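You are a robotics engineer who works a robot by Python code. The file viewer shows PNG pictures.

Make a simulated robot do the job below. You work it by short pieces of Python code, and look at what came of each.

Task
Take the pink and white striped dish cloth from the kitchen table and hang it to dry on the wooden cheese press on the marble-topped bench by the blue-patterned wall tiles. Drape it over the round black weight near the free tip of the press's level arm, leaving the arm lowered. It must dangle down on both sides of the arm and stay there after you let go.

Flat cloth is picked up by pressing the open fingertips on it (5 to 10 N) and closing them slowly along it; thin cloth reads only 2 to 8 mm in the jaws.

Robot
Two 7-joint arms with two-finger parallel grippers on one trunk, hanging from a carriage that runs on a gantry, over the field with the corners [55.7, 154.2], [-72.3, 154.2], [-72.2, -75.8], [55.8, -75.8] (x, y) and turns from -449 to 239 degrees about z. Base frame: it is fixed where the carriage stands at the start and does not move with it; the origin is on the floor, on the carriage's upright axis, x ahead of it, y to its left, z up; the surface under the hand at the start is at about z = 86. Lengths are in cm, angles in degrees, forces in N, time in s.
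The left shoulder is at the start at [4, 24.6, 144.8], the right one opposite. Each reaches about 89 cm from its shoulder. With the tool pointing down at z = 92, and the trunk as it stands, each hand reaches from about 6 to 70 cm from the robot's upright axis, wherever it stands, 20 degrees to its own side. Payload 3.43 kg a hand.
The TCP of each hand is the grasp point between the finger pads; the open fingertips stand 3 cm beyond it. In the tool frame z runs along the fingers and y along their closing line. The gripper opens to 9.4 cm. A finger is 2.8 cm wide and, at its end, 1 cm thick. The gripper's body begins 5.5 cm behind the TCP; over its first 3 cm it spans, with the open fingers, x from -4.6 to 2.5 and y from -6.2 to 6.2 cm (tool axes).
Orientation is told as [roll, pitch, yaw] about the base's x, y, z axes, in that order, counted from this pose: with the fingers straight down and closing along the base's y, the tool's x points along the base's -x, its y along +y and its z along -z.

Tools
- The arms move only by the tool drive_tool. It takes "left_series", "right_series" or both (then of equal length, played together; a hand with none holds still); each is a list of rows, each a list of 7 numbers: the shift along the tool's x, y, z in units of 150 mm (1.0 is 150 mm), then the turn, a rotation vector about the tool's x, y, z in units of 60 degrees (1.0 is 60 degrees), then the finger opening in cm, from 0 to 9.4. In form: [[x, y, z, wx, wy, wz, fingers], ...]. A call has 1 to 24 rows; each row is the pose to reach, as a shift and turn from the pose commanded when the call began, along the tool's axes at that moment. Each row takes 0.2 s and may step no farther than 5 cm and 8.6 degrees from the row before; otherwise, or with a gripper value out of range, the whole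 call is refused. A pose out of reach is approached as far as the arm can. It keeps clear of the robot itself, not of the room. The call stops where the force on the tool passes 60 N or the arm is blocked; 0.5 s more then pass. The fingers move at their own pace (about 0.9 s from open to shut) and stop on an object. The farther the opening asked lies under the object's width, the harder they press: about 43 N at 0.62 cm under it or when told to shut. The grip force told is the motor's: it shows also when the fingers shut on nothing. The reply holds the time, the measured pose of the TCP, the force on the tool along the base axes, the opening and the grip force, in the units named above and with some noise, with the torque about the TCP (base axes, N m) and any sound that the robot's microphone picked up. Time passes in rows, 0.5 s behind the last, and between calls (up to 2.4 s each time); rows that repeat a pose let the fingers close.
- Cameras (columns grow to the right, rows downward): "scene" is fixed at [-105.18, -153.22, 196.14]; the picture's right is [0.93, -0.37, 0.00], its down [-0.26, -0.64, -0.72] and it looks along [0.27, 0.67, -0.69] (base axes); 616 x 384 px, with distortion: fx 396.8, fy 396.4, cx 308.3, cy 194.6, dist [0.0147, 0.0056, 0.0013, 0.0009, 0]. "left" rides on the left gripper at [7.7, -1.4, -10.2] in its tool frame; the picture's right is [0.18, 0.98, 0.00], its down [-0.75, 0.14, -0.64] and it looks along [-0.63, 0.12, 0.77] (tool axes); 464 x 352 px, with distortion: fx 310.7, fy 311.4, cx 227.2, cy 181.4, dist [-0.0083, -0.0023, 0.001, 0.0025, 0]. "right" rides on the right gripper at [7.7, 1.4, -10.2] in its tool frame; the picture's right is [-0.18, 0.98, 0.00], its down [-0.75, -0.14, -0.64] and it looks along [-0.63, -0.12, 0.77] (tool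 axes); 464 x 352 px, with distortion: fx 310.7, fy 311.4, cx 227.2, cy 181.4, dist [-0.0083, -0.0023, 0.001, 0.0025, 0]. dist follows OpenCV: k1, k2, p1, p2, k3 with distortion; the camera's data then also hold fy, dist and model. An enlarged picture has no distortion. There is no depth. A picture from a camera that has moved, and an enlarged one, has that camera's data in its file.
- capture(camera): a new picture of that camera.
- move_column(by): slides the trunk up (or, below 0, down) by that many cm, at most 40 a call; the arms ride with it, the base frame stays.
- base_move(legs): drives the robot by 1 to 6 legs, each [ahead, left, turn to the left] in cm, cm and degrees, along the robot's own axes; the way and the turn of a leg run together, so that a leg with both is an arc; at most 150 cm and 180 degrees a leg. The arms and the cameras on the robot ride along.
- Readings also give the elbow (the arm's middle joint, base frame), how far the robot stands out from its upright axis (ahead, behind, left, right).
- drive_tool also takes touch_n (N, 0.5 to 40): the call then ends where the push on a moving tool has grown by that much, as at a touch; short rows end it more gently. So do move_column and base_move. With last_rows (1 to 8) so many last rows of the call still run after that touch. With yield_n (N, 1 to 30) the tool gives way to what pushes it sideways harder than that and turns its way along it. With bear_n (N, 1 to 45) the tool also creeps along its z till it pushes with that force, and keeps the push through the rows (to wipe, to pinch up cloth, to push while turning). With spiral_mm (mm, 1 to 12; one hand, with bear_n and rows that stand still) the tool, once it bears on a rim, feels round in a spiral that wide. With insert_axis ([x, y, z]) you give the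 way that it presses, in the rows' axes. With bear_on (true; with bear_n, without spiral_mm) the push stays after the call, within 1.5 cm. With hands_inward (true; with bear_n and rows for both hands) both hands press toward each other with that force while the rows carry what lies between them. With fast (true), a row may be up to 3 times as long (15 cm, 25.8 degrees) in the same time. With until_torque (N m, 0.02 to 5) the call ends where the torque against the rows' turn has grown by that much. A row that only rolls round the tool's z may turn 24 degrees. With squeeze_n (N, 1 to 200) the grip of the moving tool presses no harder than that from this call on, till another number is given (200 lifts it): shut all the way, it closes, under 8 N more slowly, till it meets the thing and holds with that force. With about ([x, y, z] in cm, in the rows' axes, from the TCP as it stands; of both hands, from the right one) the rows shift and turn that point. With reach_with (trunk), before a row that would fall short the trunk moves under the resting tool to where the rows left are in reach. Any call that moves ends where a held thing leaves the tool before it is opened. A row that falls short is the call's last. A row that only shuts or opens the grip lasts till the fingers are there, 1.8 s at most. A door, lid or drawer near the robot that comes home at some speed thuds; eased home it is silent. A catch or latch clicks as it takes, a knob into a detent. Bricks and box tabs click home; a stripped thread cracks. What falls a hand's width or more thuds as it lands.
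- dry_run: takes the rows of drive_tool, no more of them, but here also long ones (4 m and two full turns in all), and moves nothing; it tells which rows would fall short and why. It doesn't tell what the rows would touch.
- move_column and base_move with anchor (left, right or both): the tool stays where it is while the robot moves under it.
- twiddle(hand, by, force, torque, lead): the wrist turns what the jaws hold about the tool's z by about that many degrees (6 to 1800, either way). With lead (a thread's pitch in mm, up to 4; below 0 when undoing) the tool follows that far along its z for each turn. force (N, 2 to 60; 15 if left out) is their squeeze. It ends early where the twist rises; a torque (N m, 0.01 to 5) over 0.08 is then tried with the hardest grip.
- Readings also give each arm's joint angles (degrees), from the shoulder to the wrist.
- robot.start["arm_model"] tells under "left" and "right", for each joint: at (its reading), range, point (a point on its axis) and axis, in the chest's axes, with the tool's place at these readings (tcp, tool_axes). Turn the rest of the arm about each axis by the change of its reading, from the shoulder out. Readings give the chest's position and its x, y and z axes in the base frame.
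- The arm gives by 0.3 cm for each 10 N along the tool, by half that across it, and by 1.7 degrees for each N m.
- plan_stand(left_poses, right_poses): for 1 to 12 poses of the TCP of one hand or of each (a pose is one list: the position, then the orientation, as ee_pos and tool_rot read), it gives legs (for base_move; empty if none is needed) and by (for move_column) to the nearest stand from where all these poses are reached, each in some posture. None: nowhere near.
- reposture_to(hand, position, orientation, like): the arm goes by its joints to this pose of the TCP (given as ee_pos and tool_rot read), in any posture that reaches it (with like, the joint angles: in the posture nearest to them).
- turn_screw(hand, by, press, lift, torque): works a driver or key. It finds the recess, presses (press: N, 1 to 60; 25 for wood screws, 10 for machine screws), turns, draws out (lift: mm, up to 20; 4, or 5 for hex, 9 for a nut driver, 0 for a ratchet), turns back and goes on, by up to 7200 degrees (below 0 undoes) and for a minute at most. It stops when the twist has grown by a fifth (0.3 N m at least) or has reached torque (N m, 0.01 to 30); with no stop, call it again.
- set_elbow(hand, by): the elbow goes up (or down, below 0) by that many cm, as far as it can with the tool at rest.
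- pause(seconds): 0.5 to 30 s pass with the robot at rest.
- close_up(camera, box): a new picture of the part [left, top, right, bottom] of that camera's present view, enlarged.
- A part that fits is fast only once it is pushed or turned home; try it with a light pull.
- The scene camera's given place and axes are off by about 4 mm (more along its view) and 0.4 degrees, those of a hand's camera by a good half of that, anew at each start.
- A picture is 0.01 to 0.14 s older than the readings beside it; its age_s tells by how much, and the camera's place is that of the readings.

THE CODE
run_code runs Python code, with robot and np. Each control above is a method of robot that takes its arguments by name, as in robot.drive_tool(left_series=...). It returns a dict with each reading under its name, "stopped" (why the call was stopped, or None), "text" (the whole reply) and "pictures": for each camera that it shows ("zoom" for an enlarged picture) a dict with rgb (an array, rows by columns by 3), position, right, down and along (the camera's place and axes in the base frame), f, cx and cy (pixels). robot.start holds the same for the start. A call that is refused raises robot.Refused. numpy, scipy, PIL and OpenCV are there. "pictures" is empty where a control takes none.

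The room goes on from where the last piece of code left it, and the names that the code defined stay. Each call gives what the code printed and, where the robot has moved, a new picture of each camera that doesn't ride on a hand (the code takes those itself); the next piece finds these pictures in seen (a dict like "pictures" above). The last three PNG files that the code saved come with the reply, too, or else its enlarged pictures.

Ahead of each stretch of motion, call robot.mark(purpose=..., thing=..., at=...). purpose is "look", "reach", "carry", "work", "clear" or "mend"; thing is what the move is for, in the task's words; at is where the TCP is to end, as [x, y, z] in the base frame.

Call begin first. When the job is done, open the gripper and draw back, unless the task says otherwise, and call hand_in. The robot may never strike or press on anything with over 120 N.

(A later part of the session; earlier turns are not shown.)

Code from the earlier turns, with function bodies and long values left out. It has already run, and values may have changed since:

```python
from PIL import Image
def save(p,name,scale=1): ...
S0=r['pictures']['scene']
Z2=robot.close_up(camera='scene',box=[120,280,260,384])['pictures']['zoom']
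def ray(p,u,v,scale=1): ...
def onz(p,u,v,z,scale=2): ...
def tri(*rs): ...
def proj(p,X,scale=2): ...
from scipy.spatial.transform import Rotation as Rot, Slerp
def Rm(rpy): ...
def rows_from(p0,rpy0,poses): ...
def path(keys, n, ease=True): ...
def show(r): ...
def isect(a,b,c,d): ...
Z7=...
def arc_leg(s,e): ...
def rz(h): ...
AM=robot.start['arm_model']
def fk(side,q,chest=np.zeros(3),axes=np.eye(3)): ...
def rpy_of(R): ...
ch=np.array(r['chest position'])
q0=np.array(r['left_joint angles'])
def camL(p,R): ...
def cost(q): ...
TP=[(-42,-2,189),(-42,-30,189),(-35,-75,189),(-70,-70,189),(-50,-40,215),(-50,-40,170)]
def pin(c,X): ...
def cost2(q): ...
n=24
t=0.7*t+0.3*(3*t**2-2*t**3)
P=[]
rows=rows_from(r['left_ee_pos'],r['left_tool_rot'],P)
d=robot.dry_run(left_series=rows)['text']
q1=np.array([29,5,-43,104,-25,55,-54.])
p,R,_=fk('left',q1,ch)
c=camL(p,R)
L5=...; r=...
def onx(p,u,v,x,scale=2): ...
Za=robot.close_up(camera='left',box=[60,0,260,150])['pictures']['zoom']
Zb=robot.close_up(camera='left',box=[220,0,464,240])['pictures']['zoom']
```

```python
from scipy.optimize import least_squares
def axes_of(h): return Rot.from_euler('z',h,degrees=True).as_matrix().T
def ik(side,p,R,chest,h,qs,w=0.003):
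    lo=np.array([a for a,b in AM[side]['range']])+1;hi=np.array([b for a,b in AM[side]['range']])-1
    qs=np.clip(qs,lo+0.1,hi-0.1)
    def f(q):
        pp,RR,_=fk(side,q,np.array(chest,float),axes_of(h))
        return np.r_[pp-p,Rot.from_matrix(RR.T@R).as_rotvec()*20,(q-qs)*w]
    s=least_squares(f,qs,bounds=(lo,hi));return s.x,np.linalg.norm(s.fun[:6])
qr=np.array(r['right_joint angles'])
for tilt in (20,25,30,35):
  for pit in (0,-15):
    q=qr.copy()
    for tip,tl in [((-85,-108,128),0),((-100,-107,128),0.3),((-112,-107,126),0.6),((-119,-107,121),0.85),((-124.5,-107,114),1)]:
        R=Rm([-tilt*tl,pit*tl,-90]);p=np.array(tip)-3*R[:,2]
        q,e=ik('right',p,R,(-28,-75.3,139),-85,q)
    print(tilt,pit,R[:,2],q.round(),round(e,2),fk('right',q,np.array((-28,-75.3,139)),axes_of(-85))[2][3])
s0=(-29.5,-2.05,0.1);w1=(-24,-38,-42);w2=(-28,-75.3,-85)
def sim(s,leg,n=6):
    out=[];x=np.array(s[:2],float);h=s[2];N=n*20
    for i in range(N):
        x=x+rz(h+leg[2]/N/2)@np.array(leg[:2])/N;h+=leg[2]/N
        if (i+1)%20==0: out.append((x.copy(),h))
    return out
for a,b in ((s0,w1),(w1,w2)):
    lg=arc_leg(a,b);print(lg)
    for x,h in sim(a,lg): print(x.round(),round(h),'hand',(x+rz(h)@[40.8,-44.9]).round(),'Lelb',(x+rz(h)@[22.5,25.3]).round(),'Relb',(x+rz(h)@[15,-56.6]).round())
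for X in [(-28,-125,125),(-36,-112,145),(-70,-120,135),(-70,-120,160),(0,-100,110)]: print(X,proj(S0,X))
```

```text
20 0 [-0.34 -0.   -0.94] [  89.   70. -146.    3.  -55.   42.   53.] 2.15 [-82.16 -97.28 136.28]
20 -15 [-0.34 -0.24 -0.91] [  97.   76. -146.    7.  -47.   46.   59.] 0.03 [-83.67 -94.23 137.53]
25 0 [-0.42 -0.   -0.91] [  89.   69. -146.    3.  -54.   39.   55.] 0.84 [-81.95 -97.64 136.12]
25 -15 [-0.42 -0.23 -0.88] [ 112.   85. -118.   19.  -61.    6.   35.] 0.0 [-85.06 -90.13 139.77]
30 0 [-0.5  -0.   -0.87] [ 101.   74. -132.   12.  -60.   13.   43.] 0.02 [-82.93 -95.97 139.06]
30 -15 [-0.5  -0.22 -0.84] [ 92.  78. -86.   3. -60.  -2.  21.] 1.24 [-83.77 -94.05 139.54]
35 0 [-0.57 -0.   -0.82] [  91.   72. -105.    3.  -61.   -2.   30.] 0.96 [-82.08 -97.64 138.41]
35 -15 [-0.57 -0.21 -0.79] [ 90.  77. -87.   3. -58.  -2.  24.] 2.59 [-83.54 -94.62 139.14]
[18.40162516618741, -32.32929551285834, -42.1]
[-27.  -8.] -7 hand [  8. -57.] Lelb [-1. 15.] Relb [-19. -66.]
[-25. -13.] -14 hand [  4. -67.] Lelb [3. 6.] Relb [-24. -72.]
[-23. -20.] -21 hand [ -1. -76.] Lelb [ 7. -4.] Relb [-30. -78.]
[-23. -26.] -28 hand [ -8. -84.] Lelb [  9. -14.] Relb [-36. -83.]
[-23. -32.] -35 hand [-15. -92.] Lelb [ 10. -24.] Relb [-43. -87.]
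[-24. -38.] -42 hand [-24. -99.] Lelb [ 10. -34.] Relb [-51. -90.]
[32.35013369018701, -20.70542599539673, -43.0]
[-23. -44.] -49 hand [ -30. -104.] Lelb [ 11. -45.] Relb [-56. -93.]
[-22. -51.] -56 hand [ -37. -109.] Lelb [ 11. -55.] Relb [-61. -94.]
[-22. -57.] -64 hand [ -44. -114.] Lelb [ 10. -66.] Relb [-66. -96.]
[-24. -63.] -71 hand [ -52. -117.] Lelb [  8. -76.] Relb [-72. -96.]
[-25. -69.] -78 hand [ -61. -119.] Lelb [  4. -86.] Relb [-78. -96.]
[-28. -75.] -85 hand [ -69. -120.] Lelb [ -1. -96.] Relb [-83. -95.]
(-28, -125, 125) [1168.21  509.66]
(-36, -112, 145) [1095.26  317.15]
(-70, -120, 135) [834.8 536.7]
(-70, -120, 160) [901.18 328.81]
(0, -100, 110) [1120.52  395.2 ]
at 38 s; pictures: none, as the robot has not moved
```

```python
robot.mark(purpose='carry',thing='pink and white striped dish cloth',at=[-24,-99,134.8])
r=robot.base_move(legs=[arc_leg(s0,w1)]); show(r)
L6=robot.capture(camera='left')['pictures']['left']; save(L6,'l6.png',2)
R6=robot.capture(camera='right')['pictures']['right']; save(R6,'r6.png',2)
u,v=proj(S0,np.array(r['right_ee_pos'])-[0,0,8],1)
Z8=robot.close_up(camera='scene',box=[int(u-70),int(v-50),int(u+70),int(v+50)])['pictures']['zoom']; save(Z8,'z8.png',2)
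```

```text
stopped None
t 40.6
right_ee_pos [-23.26, -98.66, 134.67]
right_tool_rot [-0.1, 0.0, -36.7]
right_wrist_force [-0.2, 0.5, 0.0]
right_opening 0.28
right_gripper_force 5.6
right_joint angles [117.6, 74.6, -121.9, 109.1, -82.8, 4.9, 117.6]
right_elbow [-50.65, -90.27, 164.82]
left_ee_pos [-4.98, -68.22, 161.83]
left_elbow [9.86, -33.75, 132.18]
robot x, y, heading [-23.79, -38.02, -41.7]
chest position [-23.83, -37.98, 160.76]
stands out [48.1, 9.4, 32.8, 64.1]
trunk travel left (down, up) [-76.1, 2.0]
at 41 s; pictures: scene, l6.png, r6.png, z8.png
```

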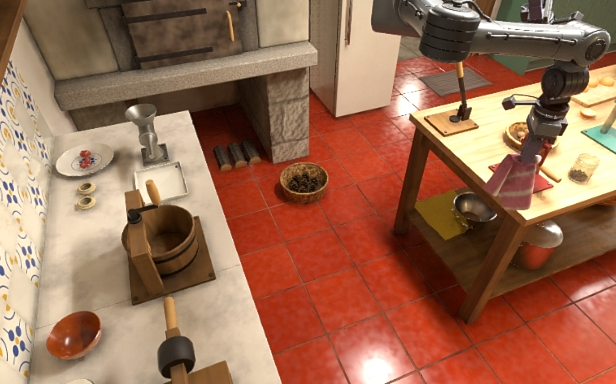

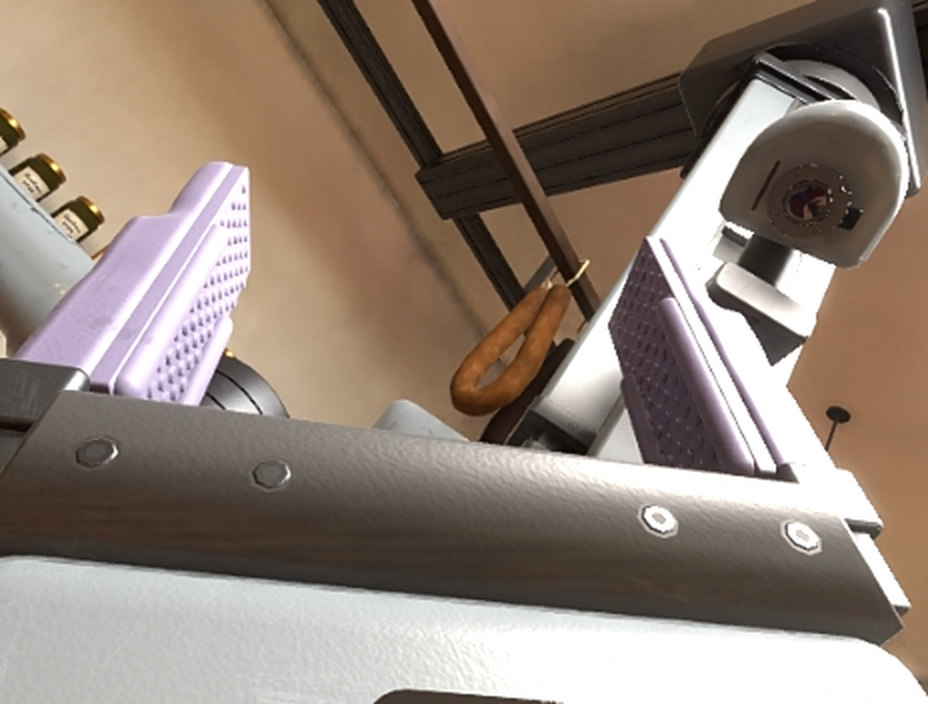

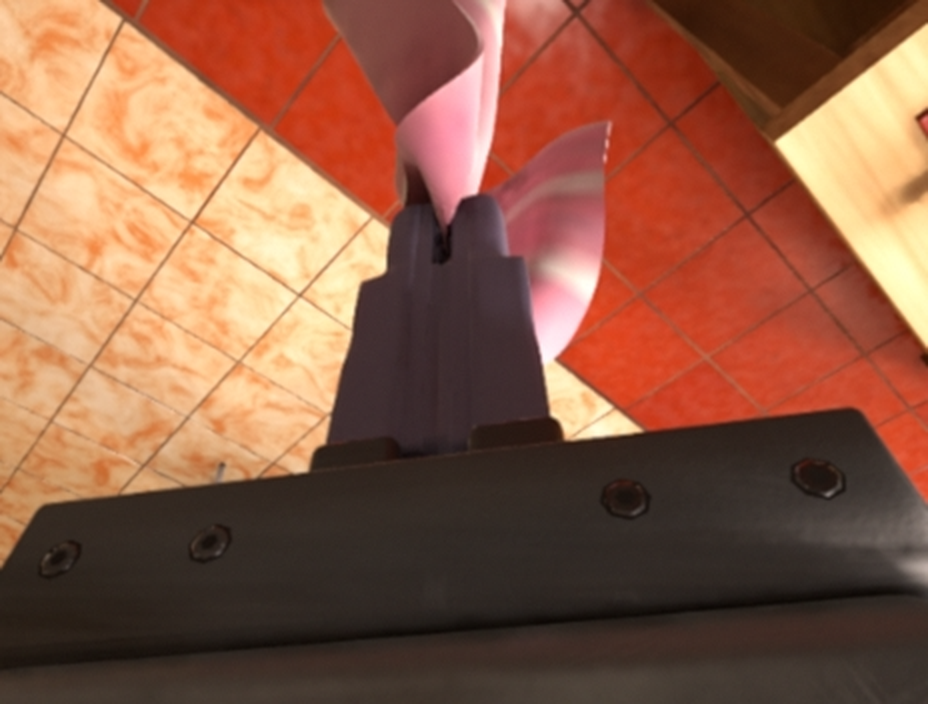

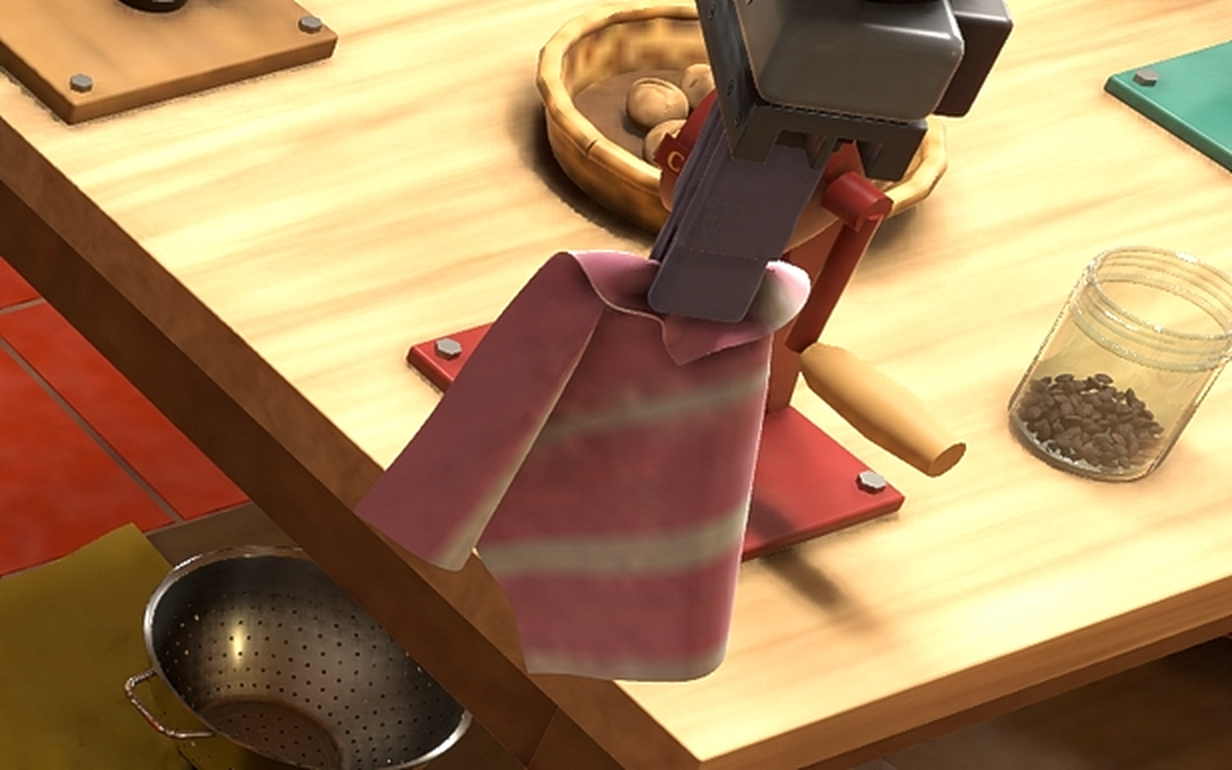

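```python
print('hook/pole',tri(ray(Za,703,403,2),ray(L6,570,272,2)))
print('saus bottom',tri(ray(L5,310,285,2),ray(L6,472,398,2)))
X=tri(ray(Za,703,403,2),ray(L6,570,272,2))[0]
print('pole',onz(L6,419,0,X[2]),onz(L6,411,0,X[2]),onz(L6,428,0,X[2]),'end',onz(Za,150,68,X[2]),'rod',onx(Za,236,92,X[0]),onx(Za,390,2,X[0]))
print('carriage',[onz(L6,*uv,230) for uv in [(680,72),(905,205)]],[onz(L5,*uv,230) for uv in [(675,152),(765,8)]])
print('bridge',[onx(L6,*uv,-95) for uv in [(416,178),(440,220)]])
print('jars',[onx(L6,*uv,-148) for uv in [(75,235),(90,205),(10,135)]])
```

```text
hook/pole (array([-43.27, -38.66, 206.81]), [0.47, 0.47])
saus bottom (array([-44.14, -38.69, 185.02]), [0.17, 0.17])
pole [-44.53 -72.62 206.81] [-45.48 -73.02 206.81] [-43.48 -72.18 206.81] end [-43.06 -78.97 206.81] rod [-43.27 -74.32 208.93] [-43.27 -73.9  222.16]
carriage [array([-34.66, -49.78, 230.  ]), array([-15.16, -26.69, 230.  ])] [array([-39.7 , -13.63, 230.  ]), array([-19.38, -13.41, 230.  ])]
bridge [array([-95.  , -45.64, 234.83]), array([-95.  , -35.79, 234.31])]
jars [array([-148.  ,  -72.74,  190.72]), array([-148.  ,  -75.7 ,  197.44]), array([-148.  ,  -94.09,  195.19])]
at 41 s; pictures: none, as the robot has not moved
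```

```python
s1=(-23.8,-38.0,-41.7);w2=(-30.0,-66.5,-82)
lg=arc_leg(s1,w2);print(lg,[(x.round(1),round(h)) for x,h in sim(s1,lg)])
e=np.array(w2[:2])+rz(w2[2])@[40.8,-44.9]
robot.mark(purpose='carry',thing='pink and white striped dish cloth',at=[float(e[0]),float(e[1]),134.7])
r=robot.base_move(legs=[lg]); show(r)
L7=robot.capture(camera='left')['pictures']['left']; save(L7,'l7.png',2)
R7=robot.capture(camera='right')['pictures']['right']; save(R7,'r7.png',2)
u,v=proj(S0,np.array(r['right_ee_pos'])-[0,0,8],1)
Z9=robot.close_up(camera='scene',box=[int(u-80),int(v-60),int(u+80),int(v+60)])['pictures']['zoom']; save(Z9,'z9.png',2)
```

```text
[22.66823885292053, -19.307961179562536, -40.3] [(array([-23.4, -42.9]), -48), (array([-23.6, -47.9]), -55), (array([-24.4, -52.8]), -62), (array([-25.7, -57.6]), -69), (array([-27.6, -62.2]), -75), (array([-30. , -66.5]), -82)]
stopped None
t 43.9
right_ee_pos [-68.98, -112.99, 134.66]
right_tool_rot [-0.1, 0.1, -76.9]
right_wrist_force [0.4, 0.3, 0.2]
right_opening 0.28
right_gripper_force 5.0
right_joint angles [117.6, 74.6, -121.9, 109.1, -82.8, 5.0, 117.6]
right_elbow [-83.93, -89.1, 164.55]
left_ee_pos [-35.37, -101.53, 161.77]
left_elbow [-1.92, -84.87, 132.31]
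robot x, y, heading [-30.2, -66.59, -81.9]
chest position [-30.22, -66.32, 160.85]
stands out [48.1, 9.4, 32.8, 64.1]
trunk travel left (down, up) [-76.1, 2.0]
at 45 s; pictures: scene, l7.png, r7.png, z9.png
```

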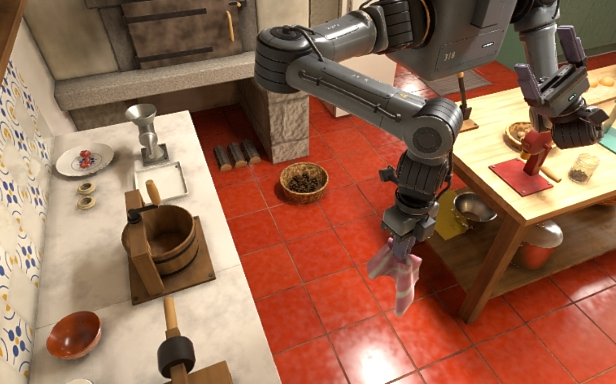

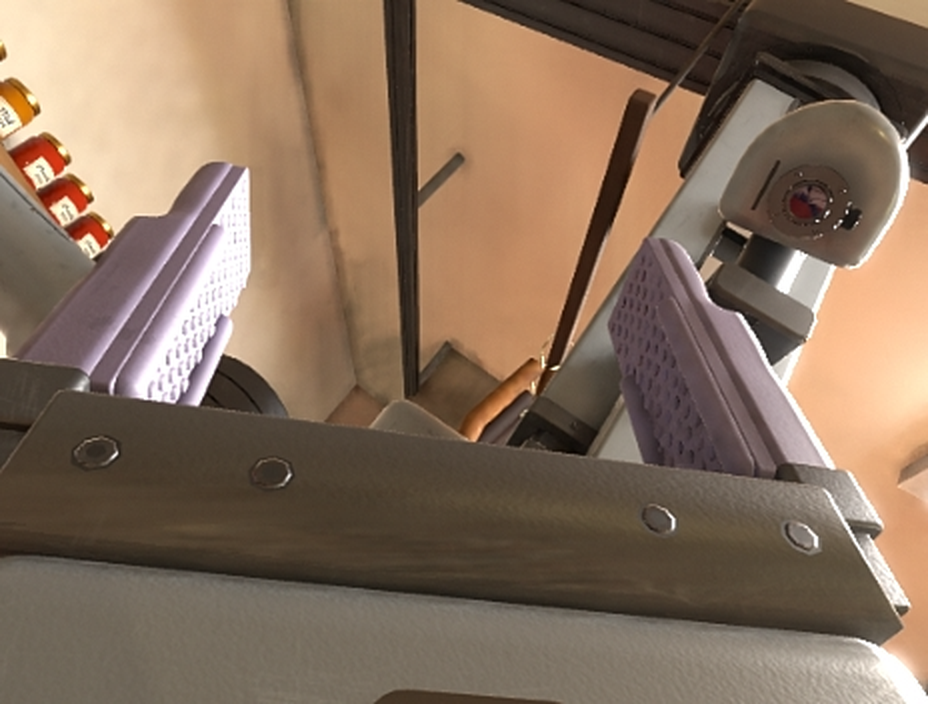

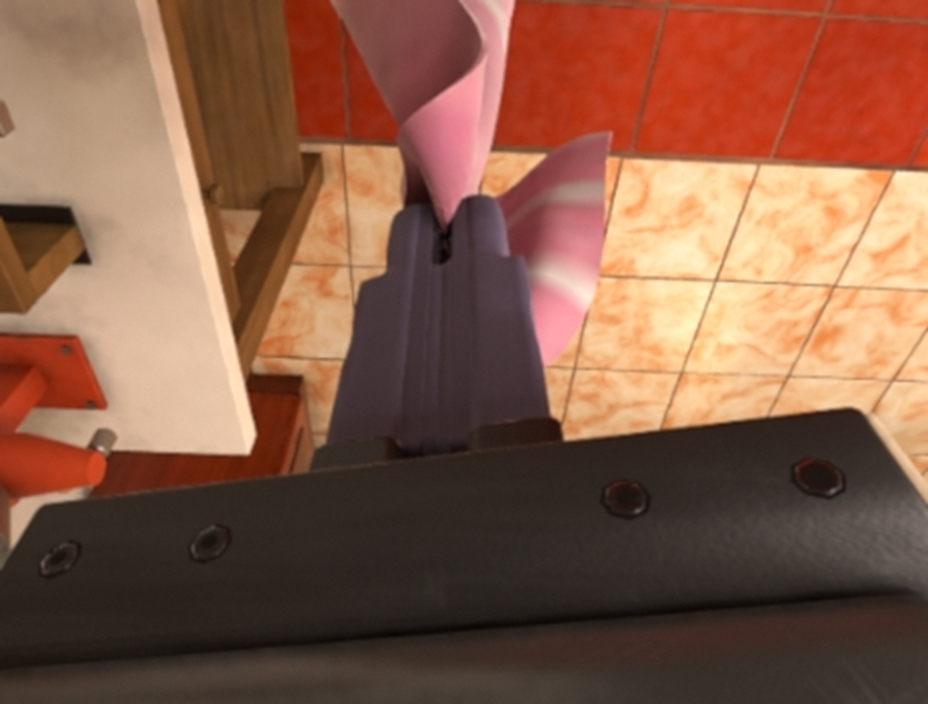

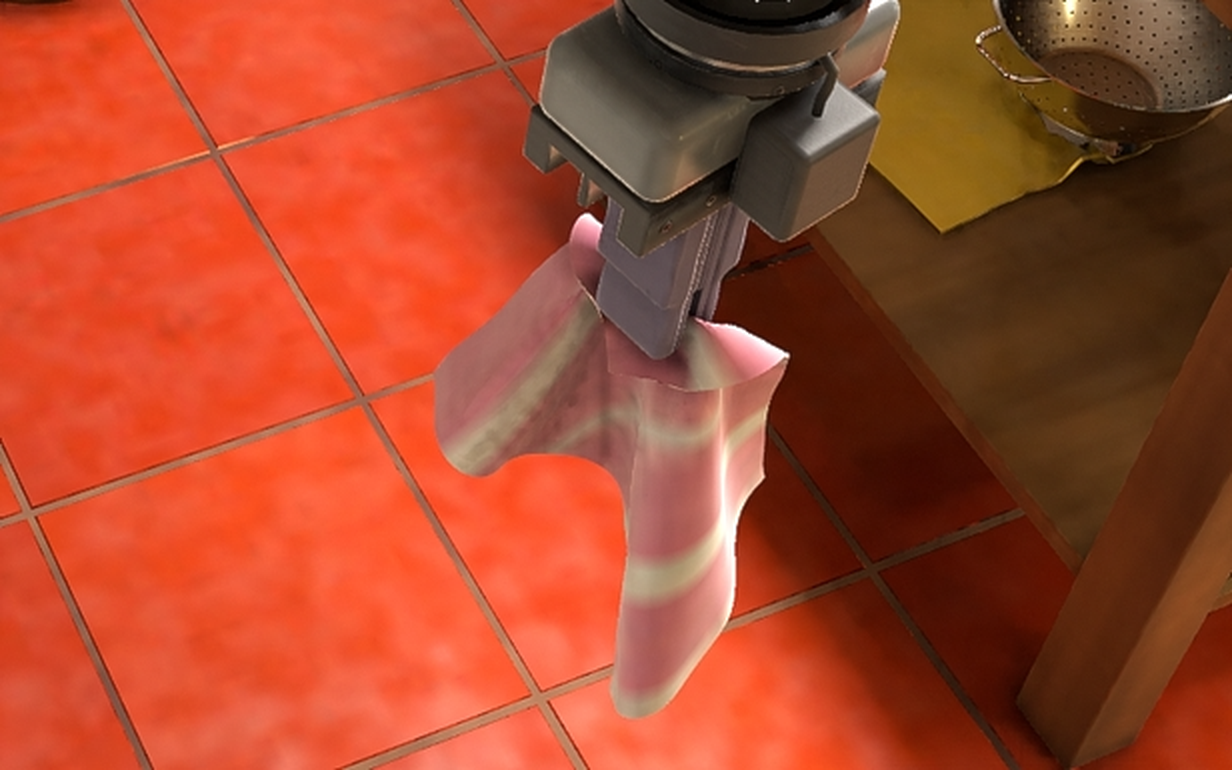

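```python
print('bench',onx(R7,250,452,-96.3),onx(R7,141,0,-96.3))
def camR(p,R):
    return dict(position=np.array(p)+R@[7.7,1.4,-10.2],right=R@[-0.184,0.983,0],down=R@[-0.754,-0.141,-0.642],along=R@[-0.631,-0.118,0.767],f=310.7,fy=311.4,cx=227.2,cy=181.4)
p0=r['right_ee_pos'];r0=r['right_tool_rot']
for W,ro in [([-98,-103,131],[-8,0,-88]),([-98,-100,131],[-10,0,-90]),([-100,-102,130],[-8,0,-90])]:
    c=camR(W,Rm(ro));print(W,[pin(c,onz(Z2,515,570,z)).round() for z in (100,110,120)])
    P=path([(p0,r0,0),(W,ro,0)],12)
    print(robot.dry_run(right_series=rows_from(p0,r0,P))['text'])
```

```text
bench [ -96.3  -174.12   84.2 ] [ -96.3  -116.53   83.74]
[-98, -103, 131] [array([189.,  20.]), array([171., 166.]), array([149., 354.])]
right hand would fall short: row 4, 5, 6, 7, 8, 9, 10, 11, 12 (row 4: joint 3, 5 at its end (1 is at the shoulder); short by 0.8 cm and 0.0 degrees; another posture of the arm reaches the last pose; with reach_with the robot looks for a place from which the rows are in reach)
[-98, -100, 131] [array([232.,  76.]), array([218., 218.]), array([200., 398.])]
right hand would fall short: row 4, 5, 6, 7, 8, 9, 10, 11, 12 (row 4: joint 3, 5 at its end (1 is at the shoulder); short by 2.0 cm and 1.0 degrees; another posture of the arm reaches the last pose; with reach_with the robot looks for a place from which the rows are in reach)
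[-100, -102, 130] [array([221.,  49.]), array([210., 198.]), array([197., 391.])]
right hand would fall short: row 4, 5, 6, 7, 8, 9, 10, 11, 12 (row 4: joint 3, 5 at its end (1 is at the shoulder); short by 1.1 cm and 0.0 degrees; another posture of the arm reaches the last pose; with reach_with the robot looks for a place from which the rows are in reach)
at 47 s; pictures: scene
```

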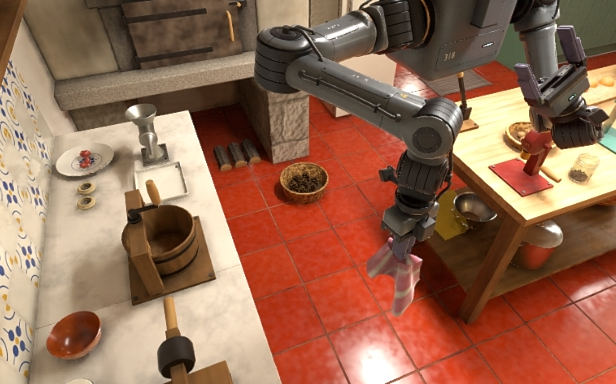

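```python
ch=np.array(r['chest position']);h=-81.9;qr=np.array(r['right_joint angles'])
W=np.array([-98,-101,133.]);ro=[-8,0,-90]
for seed in ([25,45,30,70,0,-90,20],[30,55,0,70,-30,-70,30],[40,65,-20,70,-50,-50,50],[100,60,-140,70,-40,50,60]):
    q,e=ik('right',W,Rm(ro),ch,h,np.array(seed,float))
    print(q.round(),round(e,2),'elbow',fk('right',q,ch,axes_of(h))[2][3])
    for t in (0.25,0.5,0.75):
        pp,RR,_=fk('right',qr+(q-qr)*t,ch,axes_of(h));print('     ',pp.round(),rpy_of(RR).round())
    qq=q.copy()
    for cz in (150,140):
      for tip,tl in [((-105,-105,126),10),((-112,-107,124),15),((-119,-107,121),22),((-124.5,-107,114),30)]:
        R=Rm([-tl,-tl/3,-90]);p=np.array(tip)-3*R[:,2]
        qq,e=ik('right',p,R,(ch[0],ch[1],cz),h,qq if tl>10 else q);print('   cz',cz,tip,qq.round(),round(e,1))
```

```text
[   8.   25.   61.  101.   -0. -114.  -55.] 2.34 elbow [-69.65 -81.6  131.66]
      [ -52. -132.  150.] [-40. -32. -18.]
      [ -53. -138.  168.] [-82. -35.  -2.]
      [ -81. -133.  160.] [-60. -34. -52.]
   cz 150 (-105, -105, 126) [  18.   39.   58.   86.    0. -114.  -57.] 1.7
   cz 150 (-112, -107, 124) [  22.   46.   56.   69.   -1. -104.  -57.] 0.0
   cz 150 (-119, -107, 121) [ 22.  51.  56.  55.  -1. -86. -58.] 0.0
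   cz 150 (-124.5, -107, 114) [ 24.  55.  53.  34.   0. -61. -57.] 0.0
   cz 140 (-105, -105, 126) [  23.   45.   55.   88.    0. -114.  -57.] 5.6
   cz 140 (-112, -107, 124) [  31.   53.   50.   69.   -1. -113.  -58.] 0.0
   cz 140 (-119, -107, 121) [ 29.  57.  51.  57.  -1. -96. -58.] 0.0
   cz 140 (-124.5, -107, 114) [ 26.  57.  53.  46.   0. -75. -58.] 0.0
[   8.   25.   61.  101.   -0. -114.  -55.] 2.34 elbow [-69.64 -81.61 131.66]
      [ -52. -132.  150.] [-40. -32. -18.]
      [ -53. -138.  168.] [-82. -35.  -2.]
      [ -81. -133.  160.] [-60. -34. -52.]
   cz 150 (-105, -105, 126) [  18.   39.   58.   86.    0. -114.  -57.] 1.7
   cz 150 (-112, -107, 124) [  22.   46.   56.   69.   -1. -104.  -57.] 0.0
   cz 150 (-119, -107, 121) [ 22.  51.  56.  55.  -1. -86. -58.] 0.0
   cz 150 (-124.5, -107, 114) [ 24.  55.  53.  34.   0. -61. -57.] 0.0
   cz 140 (-105, -105, 126) [  23.   45.   55.   88.    0. -114.  -57.] 5.6
   cz 140 (-112, -107, 124) [  31.   53.   50.   69.   -1. -113.  -58.] 0.0
   cz 140 (-119, -107, 121) [ 29.  57.  51.  57.  -1. -96. -58.] 0.0
   cz 140 (-124.5, -107, 114) [ 26.  57.  53.  46.   0. -75. -58.] 0.0
[ 42. 108. -61.  91. -71.   5.  87.] 0.0 elbow [-87.37 -74.48 167.6 ]
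      [ -72. -111.  130.] [  6.   0. -80.]
      [ -79. -108.  128.] [  7.   0. -86.]
      [ -89. -104.  128.] [  2.   0. -90.]
   cz 150 (-105, -105, 126) [ 37. 101. -42.  70. -83.   1.  72.] 0.0
   cz 150 (-112, -107, 124) [ 50.  89. -41.  46. -83. -16.  53.] 0.0
   cz 150 (-119, -107, 121) [ 55.  82. -43.  27. -69. -21.  36.] 0.0
   cz 150 (-124.5, -107, 114) [ 46.  71.  -6.   5. -38. -34.  -4.] 0.0
   cz 140 (-105, -105, 126) [  7. 119. -28.  71. -75.  25.  76.] 0.0
   cz 140 (-112, -107, 124) [-10. 117. -23.  56. -65.  29.  73.] 0.0
   cz 140 (-119, -107, 121) [-22. 113. -21.  45. -54.  28.  74.] 0.0
   cz 140 (-124.5, -107, 114) [-43. 107. -12.  38. -36.  24.  83.] 0.0
[ 77. 104. -84.  88. -83.  -5.  83.] 0.01 elbow [-88.02 -73.41 162.36]
      [ -74. -113.  133.] [  2.  -1. -79.]
      [ -81. -110.  131.] [  1.  -2. -83.]
      [ -89. -107.  131.] [ -2.  -1. -87.]
   cz 150 (-105, -105, 126) [ 37. 101. -42.  70. -83.   1.  72.] 0.0
   cz 150 (-112, -107, 124) [ 50.  89. -41.  46. -83. -16.  53.] 0.0
   cz 150 (-119, -107, 121) [ 55.  82. -43.  27. -69. -21.  36.] 0.0
   cz 150 (-124.5, -107, 114) [ 46.  71.  -6.   5. -38. -34.  -4.] 0.0
   cz 140 (-105, -105, 126) [ 11. 114. -22.  68. -83.  18.  72.] 0.0
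   cz 140 (-112, -107, 124) [ -9. 114. -17.  53. -71.  23.  68.] 0.0
   cz 140 (-119, -107, 121) [-23. 111. -15.  42. -58.  25.  69.] 0.0
   cz 140 (-124.5, -107, 114) [-45. 106.  -7.  36. -39.  23.  79.] 0.0
at 47 s; pictures: none, as the robot has not moved
```

```python
lo=np.array([a for a,b in AM['right']['range']]);hi=np.array([b for a,b in AM['right']['range']])
def ikfix(p,R,chest,qs,j,val):
    def f(q):
        pp,RR,_=fk('right',q,np.array(chest,float),axes_of(h))
        return np.r_[pp-p,Rot.from_matrix(RR.T@R).as_rotvec()*20,(q[j]-val)*0.05]
    s=least_squares(f,np.clip(qs,lo+1.1,hi-1.1),bounds=(lo+1,hi-1));return s.x,np.linalg.norm(s.fun[:6])
W=np.array([-98,-98,143.]);ro=[-10,0,-90]
q=np.array([42,108,-61,91,-71,5,87.])
for j1 in (60,45,30,15,0,-15):
    q,e=ikfix(W,Rm(ro),ch,q,0,j1);print(q.round(),round(e,2),fk('right',q,ch,axes_of(h))[2][3])
    print('      ',[(fk('right',qr+(q-qr)*t,ch,axes_of(h))[0].round(),rpy_of(fk('right',qr+(q-qr)*t,ch,axes_of(h))[1]).round()) for t in (0.35,0.7)])
c=camR(W,Rm(ro));print([pin(c,onz(Z2,515,570,z)).round() for z in (100,110,120)])
for cz in (146,140):
  for j1 in (30,0,-30):
    q=np.array([7,119,-28,71,-75,25,76.])
    for tip,tl in [((-105,-105,126),15),((-112,-107,124),22),((-119,-107,121),30),((-124.5,-107,114),33)]:
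        R=Rm([-tl,-tl/3,-90]);p=np.array(tip)-3*R[:,2]
        q,e=ikfix(p,R,(ch[0],ch[1],cz),q,0,j1);print(cz,j1,tip,q.round(),round(e,1))
```

```text
[ 48. 117. -54.  97. -83.   7.  86.] 0.25 [-86.34 -69.92 170.81]
       [(array([ -76., -109.,  131.]), array([  7.,  -0., -83.])), (array([ -88., -103.,  134.]), array([  2.,  -1., -89.]))]
[ 45. 117. -53.  97. -82.   8.  86.] 0.0 [-86.19 -70.35 171.41]
       [(array([ -76., -109.,  131.]), array([  8.,   0., -83.])), (array([ -88., -102.,  134.]), array([  3.,  -0., -90.]))]
[ 30. 123. -50.  99. -70.  15.  90.] 0.0 [-84.3  -71.43 176.21]
       [(array([ -75., -107.,  129.]), array([ 11.,   1., -86.])), (array([ -89., -100.,  132.]), array([  5.,   0., -94.]))]
[ 15. 132. -51. 102. -53.  23.  97.] 0.0 [-81.17 -74.12 181.36]
       [(array([ -75., -105.,  127.]), array([ 15.,   3., -90.])), (array([-90., -97., 131.]), array([   7.,    0., -100.]))]
[  0. 141. -55. 104. -31.  29. 107.] 0.0 [-76.92 -78.81 185.51]
       [(array([ -76., -103.,  124.]), array([ 18.,   4., -96.])), (array([-92., -94., 130.]), array([   7.,   -1., -107.]))]
[ -9. 146. -59. 105. -16.  31. 113.] 0.06 [-74.16 -82.56 186.82]
       [(array([ -76., -101.,  123.]), array([  19.,    4., -100.])), (array([-94., -91., 130.]), array([   7.,   -2., -111.]))]
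[array([304.,  55.]), array([300., 165.]), array([294., 298.])]
146 30 (-105, -105, 126) [ 30. 109. -38.  78. -79.   4.  78.] 0.0
146 30 (-112, -107, 124) [ 30. 101. -35.  64. -75.  -7.  68.] 0.0
146 30 (-119, -107, 121) [ 30.  97. -41.  54. -61. -10.  61.] 0.0
146 30 (-124.5, -107, 114) [ 30.  80. -23.  26. -51. -21.  32.] 0.0
146 0 (-105, -105, 126) [  0. 128. -44.  86. -44.  25.  97.] 0.0
146 0 (-112, -107, 124) [ -0. 116. -36.  71. -52.  15.  86.] 0.0
146 0 (-119, -107, 121) [ -0. 105. -32.  58. -51.   4.  76.] 0.0
146 0 (-124.5, -107, 114) [  6.  69.  36.  35. -43. -49.   2.] 0.2
146 -30 (-105, -105, 126) [-28. 146. -62.  90.   8.  33. 129.] 0.0
146 -30 (-112, -107, 124) [-30. 136. -56.  78.  -2.  28. 123.] 0.0
146 -30 (-119, -107, 121) [-30. 123. -47.  66. -14.  20. 112.] 0.0
146 -30 (-124.5, -107, 114) [-45. 102. -10.  44. -30.  12.  86.] 0.7
140 30 (-105, -105, 126) [ 23. 113. -28.  76. -83.   8.  76.] 0.2
140 30 (-112, -107, 124) [ 25. 102. -20.  60. -83. -10.  64.] 0.3
140 30 (-119, -107, 121) [ 30.  96. -26.  50. -71. -17.  54.] 0.0
140 30 (-124.5, -107, 114) [ 30.  84. -14.  30. -58. -27.  30.] 0.0
140 0 (-105, -105, 126) [  0. 134. -43.  85. -46.  32.  96.] 0.0
140 0 (-112, -107, 124) [ -0. 121. -34.  70. -56.  20.  84.] 0.0
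140 0 (-119, -107, 121) [ -0. 111. -31.  58. -54.   8.  75.] 0.0
140 0 (-124.5, -107, 114) [  6.  75.  35.  36. -53. -49.  12.] 0.2
140 -30 (-105, -105, 126) [-16. 146. -57.  88. -11.  40. 117.] 0.2
140 -30 (-112, -107, 124) [-30. 142. -63.  77.   7.  34. 129.] 0.0
140 -30 (-119, -107, 121) [-30. 131. -56.  67.  -5.  26. 120.] 0.0
140 -30 (-124.5, -107, 114) [-32. 104. -14.  43. -40.  14.  78.] 0.1
at 47 s; pictures: none, as the robot has not moved
```

```python
W=np.array([-97,-100,140.]);ro=[-9,0,-90]
q,e=ikfix(W,Rm(ro),ch,np.array([42,108,-61,91,-71,5,87.]),0,42);print(q,e)
robot.mark(purpose='carry',thing='pink and white striped dish cloth',at=[float(v) for v in W])
r=robot.reposture_to(hand='right',position=[float(v) for v in W],orientation=ro,like=[float(v) for v in q]); show(r)
R8=robot.capture(camera='right')['pictures']['right']; save(R8,'r8.png',2)
Z10=robot.close_up(camera='right',box=[0,0,240,200])['pictures']['zoom']; save(Z10,'z10.png',2)
Z11=robot.close_up(camera='scene',box=[110,190,340,384])['pictures']['zoom']; save(Z11,'z11.png',2)
```

```text
[ 42.   113.25 -53.05  96.16 -79.31   7.04  88.46] 2.662300297012612e-11
stopped None
t 51.0
right_ee_pos [-96.99, -100.02, 139.97]
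right_tool_rot [-8.9, 0.1, -89.8]
right_wrist_force [-0.3, -0.2, 0.4]
right_opening 0.28
right_gripper_force 5.0
right_joint angles [33.8, 115.8, -49.9, 97.0, -74.3, 10.5, 89.9]
right_elbow [-85.94, -72.65, 172.46]
left_ee_pos [-35.41, -101.58, 161.78]
left_elbow [-1.79, -84.93, 131.88]
robot x, y, heading [-30.21, -66.63, -81.9]
chest position [-30.24, -66.37, 160.81]
stands out [48.1, 9.4, 32.8, 75.0]
trunk travel left (down, up) [-76.1, 2.0]
at 52 s; pictures: scene, r8.png, z10.png, z11.png
```

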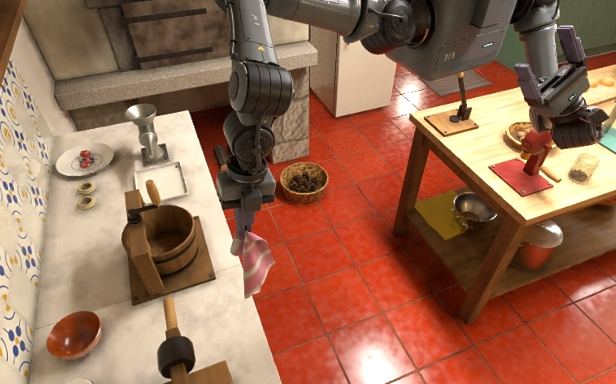

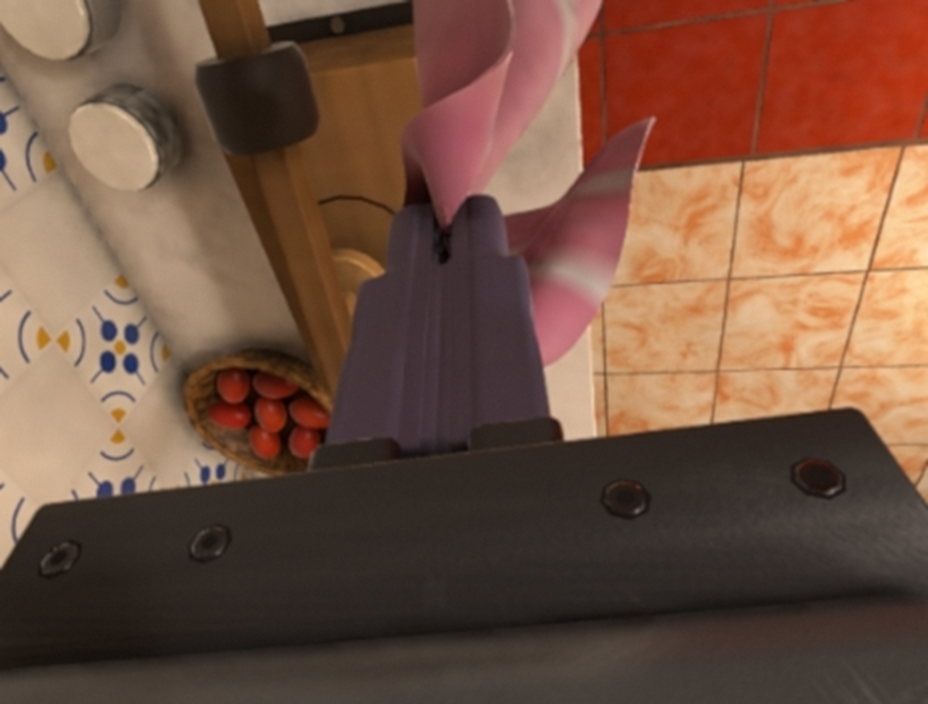

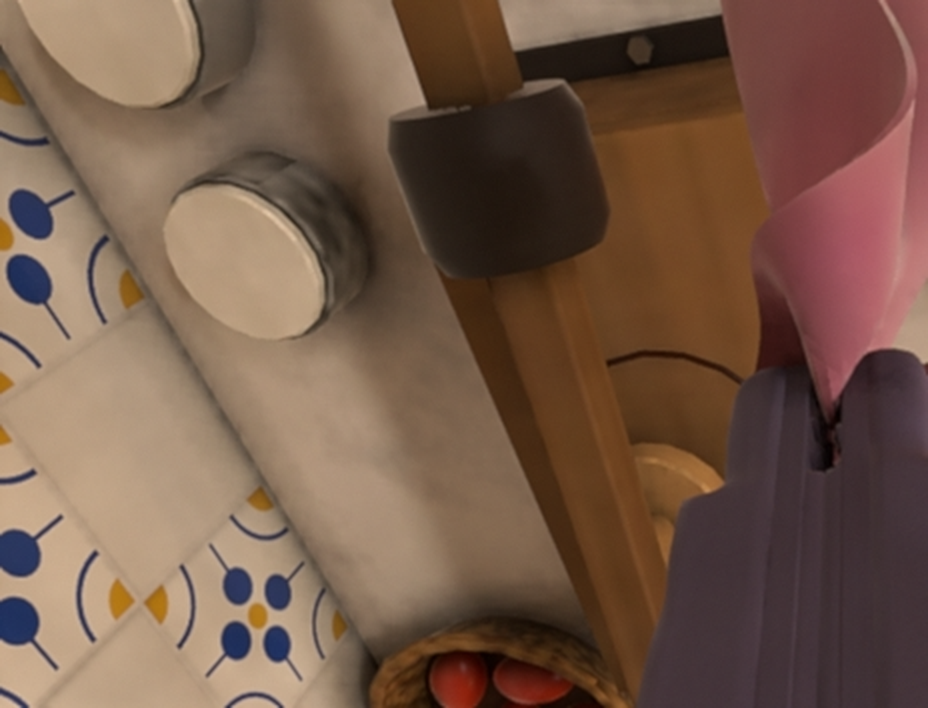

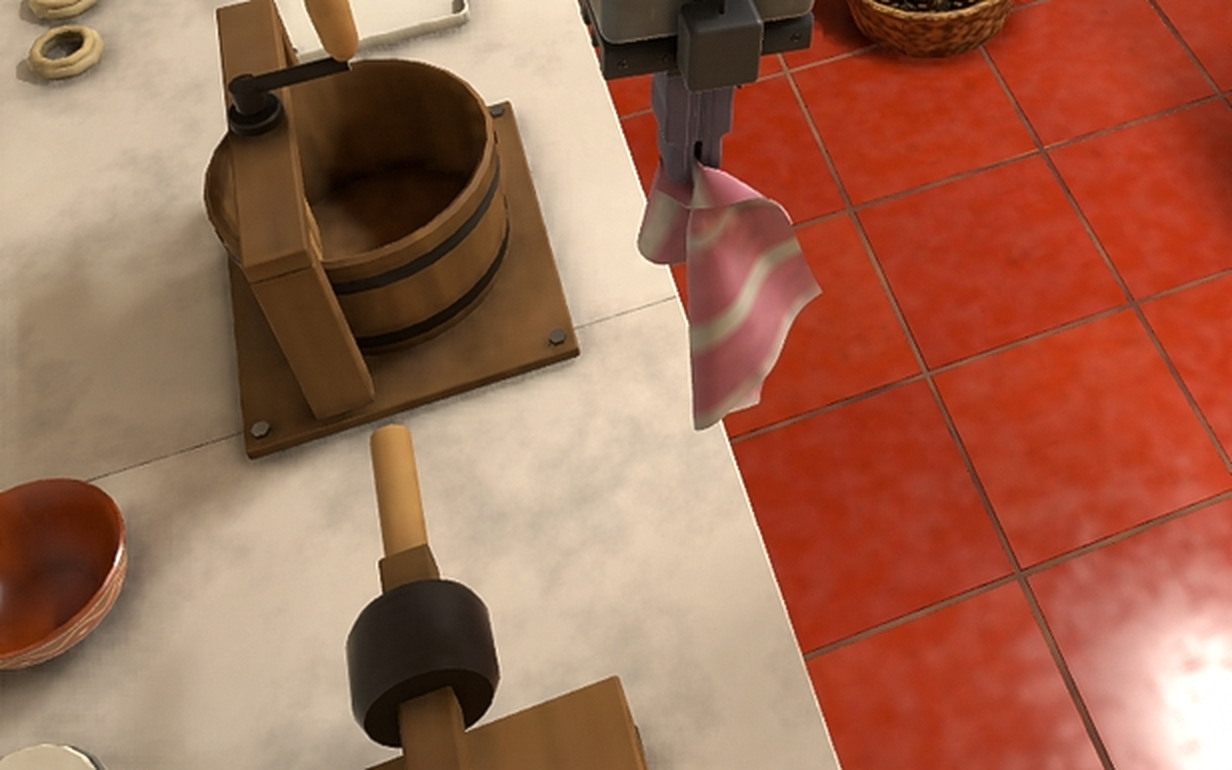

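```python
Wc,e=tri(ray(Z2,515,571,2),ray(Z10,499,179,2));print(Wc,e)
print(tri(ray(Z11,422,663,2),ray(R8,257,98,2)))
def linedist(p,u,v,X):
    o,d=ray(p,u,v,2);n=np.cross(d,[0,1,0]);n/=np.linalg.norm(n);return (X-o)@n
print('radius',linedist(Z2,376,600,Wc),linedist(Z2,650,540,Wc),linedist(Z10,406,200,Wc),linedist(Z10,598,160,Wc))
print('ends on top',onz(Z2,515,417,Wc[2]+4),onz(Z2,530,586,Wc[2]+3.8))
print('board corner',onz(Z2,879,596,90),onz(Z10,660,125,90))
print('B',tri(ray(Z11,821,291,2),ray(R8,654,117,2)))
# cloth in tool frame from earlier views
def toolray(p,u,v,pos,rpy):
    o,d=ray(p,u,v,2);R=Rm(rpy);return R.T@(o-np.array(pos)),R.T@d
v7=([40.7,-44.96,118.56],[0,0,5]);v8=([-23.26,-98.66,134.67],[0,0,-36.7]);v9=([-68.98,-112.99,134.66],[0,0,-76.9]);v11=([-96.99-0.47,-100.02,139.97],[0,0,-89.8])
print('tip',tri(toolray(Z8,742,322,*v8),toolray(Z9,660,358,*v9)))
print('low fold',tri(toolray(Z8,700,680,*v8),toolray(Z9,632,716,*v9),toolray(Z11,700,429,*v11)))
print('D fold',tri(toolray(Z8,455,568,*v8),toolray(Z9,470,474,*v9),toolray(Z11,652,260,*v11)))
print('A',tri(toolray(Z8,527,672,*v8),toolray(Z11,760,400,*v11)))
print('A2',tri(toolray(Z8,527,672,*v8),toolray(Z7,568,555,*v7)))
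print('B',tri(toolray(Z9,765,477,*v9),toolray(Z11,821,291,*v11)))
print('D',tri(toolray(Z8,355,512,*v8),toolray(Z9,436,372,*v9)))
Z12=robot.close_up(camera='scene',box=[200,215,310,305])['pictures']['zoom']; save(Z12,'z12.png',2)
```

```text
[-118.55 -103.97  104.74] [0.06, 0.06]
(array([-118.59, -103.93,  104.76]), [0.05, 0.05])
radius 4.032200643326234 -4.143901451111933 3.97593294622464 -4.215228240356131
ends on top [-117.18 -101.21  108.74] [-117.6  -106.68  108.54]
board corner [-108.55 -101.92   90.  ] [-116.36 -106.29   90.  ]
B (array([ -91.9 , -101.71,  124.69]), [0.09, 0.09])
tip (array([-1.98, -1.2 ,  3.33]), [0.09, 0.09])
low fold (array([-5.74, -2.87, 18.05]), [0.04, 0.06, 0.1])
D fold (array([ 3.57, -2.61, 14.91]), [0.07, 0.12, 0.09])
A (array([-1.88,  1.32, 23.06]), [0.24, 0.24])
A2 (array([-1.69,  1.29, 22.96]), [0.14, 0.14])
B (array([-3.1 ,  5.07, 13.46]), [0.08, 0.08])
D (array([ 7.2 , -0.99, 14.35]), [0.09, 0.09])
at 54 s; pictures: z12.png
```

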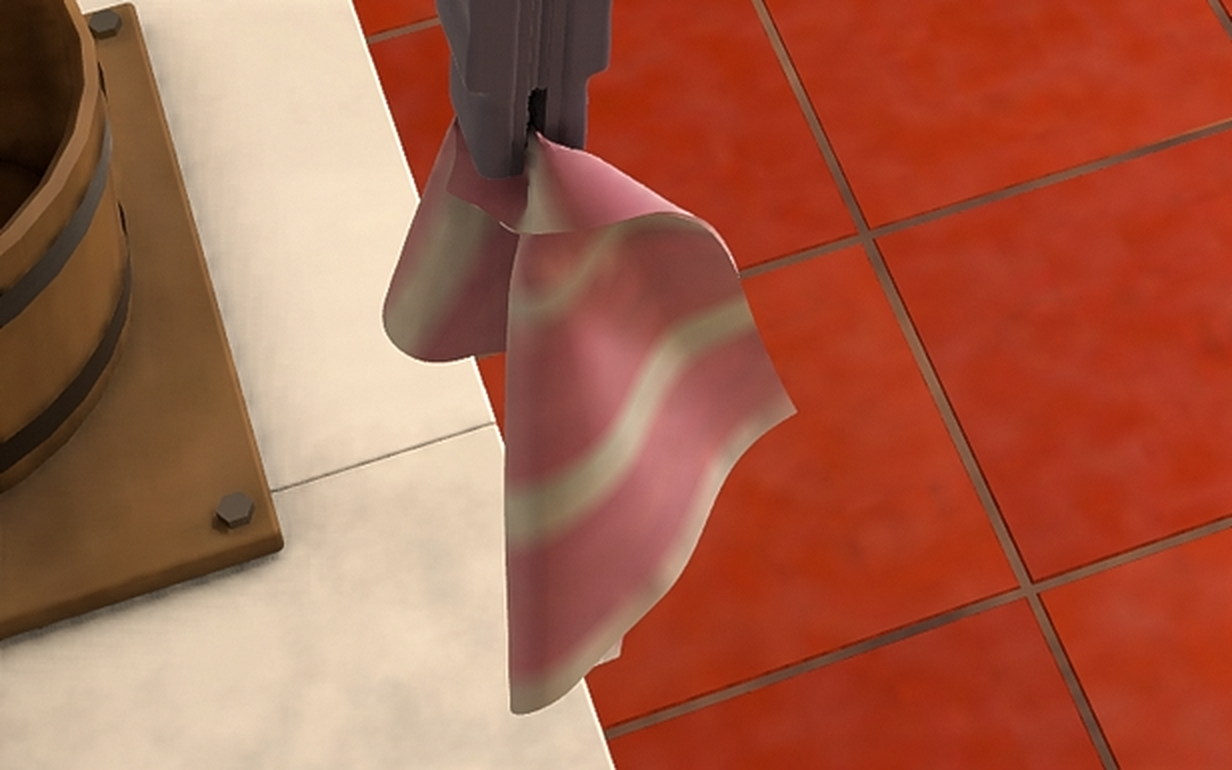

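```python
robot.mark(purpose='carry',thing='pink and white striped dish cloth',at=[-97,-100,119])
r=robot.move_column(by=-21); show(r)
ch=np.array(r['chest position']);qr=np.array(r['right_joint angles'])
p0=r['right_ee_pos'];r0=r['right_tool_rot']
def tcp(tip,rpy): return np.array(tip,float)-3*Rm(rpy)[:,2]
def drape(tl,pt):
    ks=[(p0,r0,0)]
    for tip,f in [((-109,-103.2,115.8),0.45),((-118.5,-103.5,114.6),0.8),((-123.5,-103.5,112.7),0.95),((-126,-103.5,110.3),1)]:
        ro=[r0[0]+(-tl-r0[0])*f,-pt*f,-90];ks.append((tcp(tip,ro),ro,0))
    return path(ks,22)
for tl,pt in [(28,8),(32,10),(36,10),(40,12)]:
    print(tl,pt,robot.dry_run(right_series=rows_from(p0,r0,drape(tl,pt)))['text'])
```

```text
stopped None
t 57.3
right_ee_pos [-96.94, -99.93, 119.14]
right_tool_rot [-8.8, 0.0, -89.8]
right_wrist_force [0.2, 0.0, -0.4]
right_opening 0.28
right_gripper_force 5.2
right_joint angles [33.9, 115.9, -50.0, 97.1, -74.3, 10.5, 89.9]
right_elbow [-86.01, -72.56, 151.55]
left_ee_pos [-35.46, -101.64, 140.91]
left_elbow [-1.88, -85.11, 111.32]
robot x, y, heading [-30.21, -66.63, -81.9]
chest position [-30.23, -66.32, 139.81]
stands out [48.1, 9.4, 32.7, 75.0]
trunk travel left (down, up) [-55.1, 23.0]
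28 8 every row is in reach
32 10 every row is in reach
36 10 every row is in reach
40 12 every row is in reach
at 58 s; pictures: scene
```

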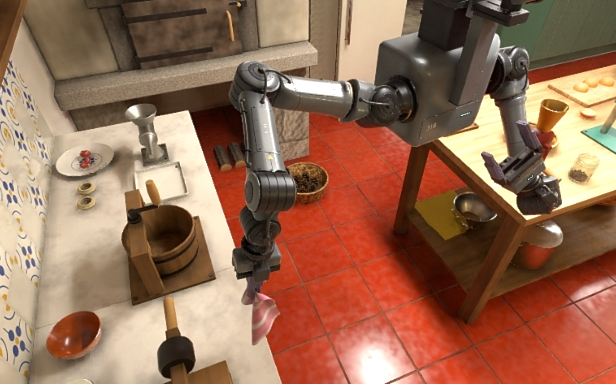

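```python
P=drape(31,9)
robot.mark(purpose='carry',thing='pink and white striped dish cloth',at=[float(v) for v in P[-1][0]])
r=robot.drive_tool(right_series=rows_from(p0,r0,P)); show(r)
cmd=(P[-1][0].copy(),P[-1][1].copy())
R9=robot.capture(camera='right')['pictures']['right']; save(R9,'r9.png',2)
Z13=robot.close_up(camera='scene',box=[110,284,250,384])['pictures']['zoom']; save(Z13,'z13.png',2)
```

```text
stopped None
t 62.5
right_ee_pos [-124.59, -103.09, 112.82]
right_tool_rot [-31.0, -8.8, -90.2]
right_wrist_force [0.1, -0.2, 0.1]
right_opening 0.28
right_gripper_force 5.3
right_joint angles [30.2, 79.9, -4.5, 19.0, -53.0, -31.3, 13.9]
right_elbow [-86.18, -83.97, 135.96]
left_ee_pos [-35.4, -101.58, 140.74]
left_elbow [-1.94, -85.19, 111.33]
robot x, y, heading [-30.21, -66.63, -81.9]
chest position [-30.21, -66.43, 139.67]
stands out [48.1, 9.4, 32.7, 101.3]
trunk travel left (down, up) [-55.1, 23.0]
at 63 s; pictures: scene, r9.png, z13.png
```

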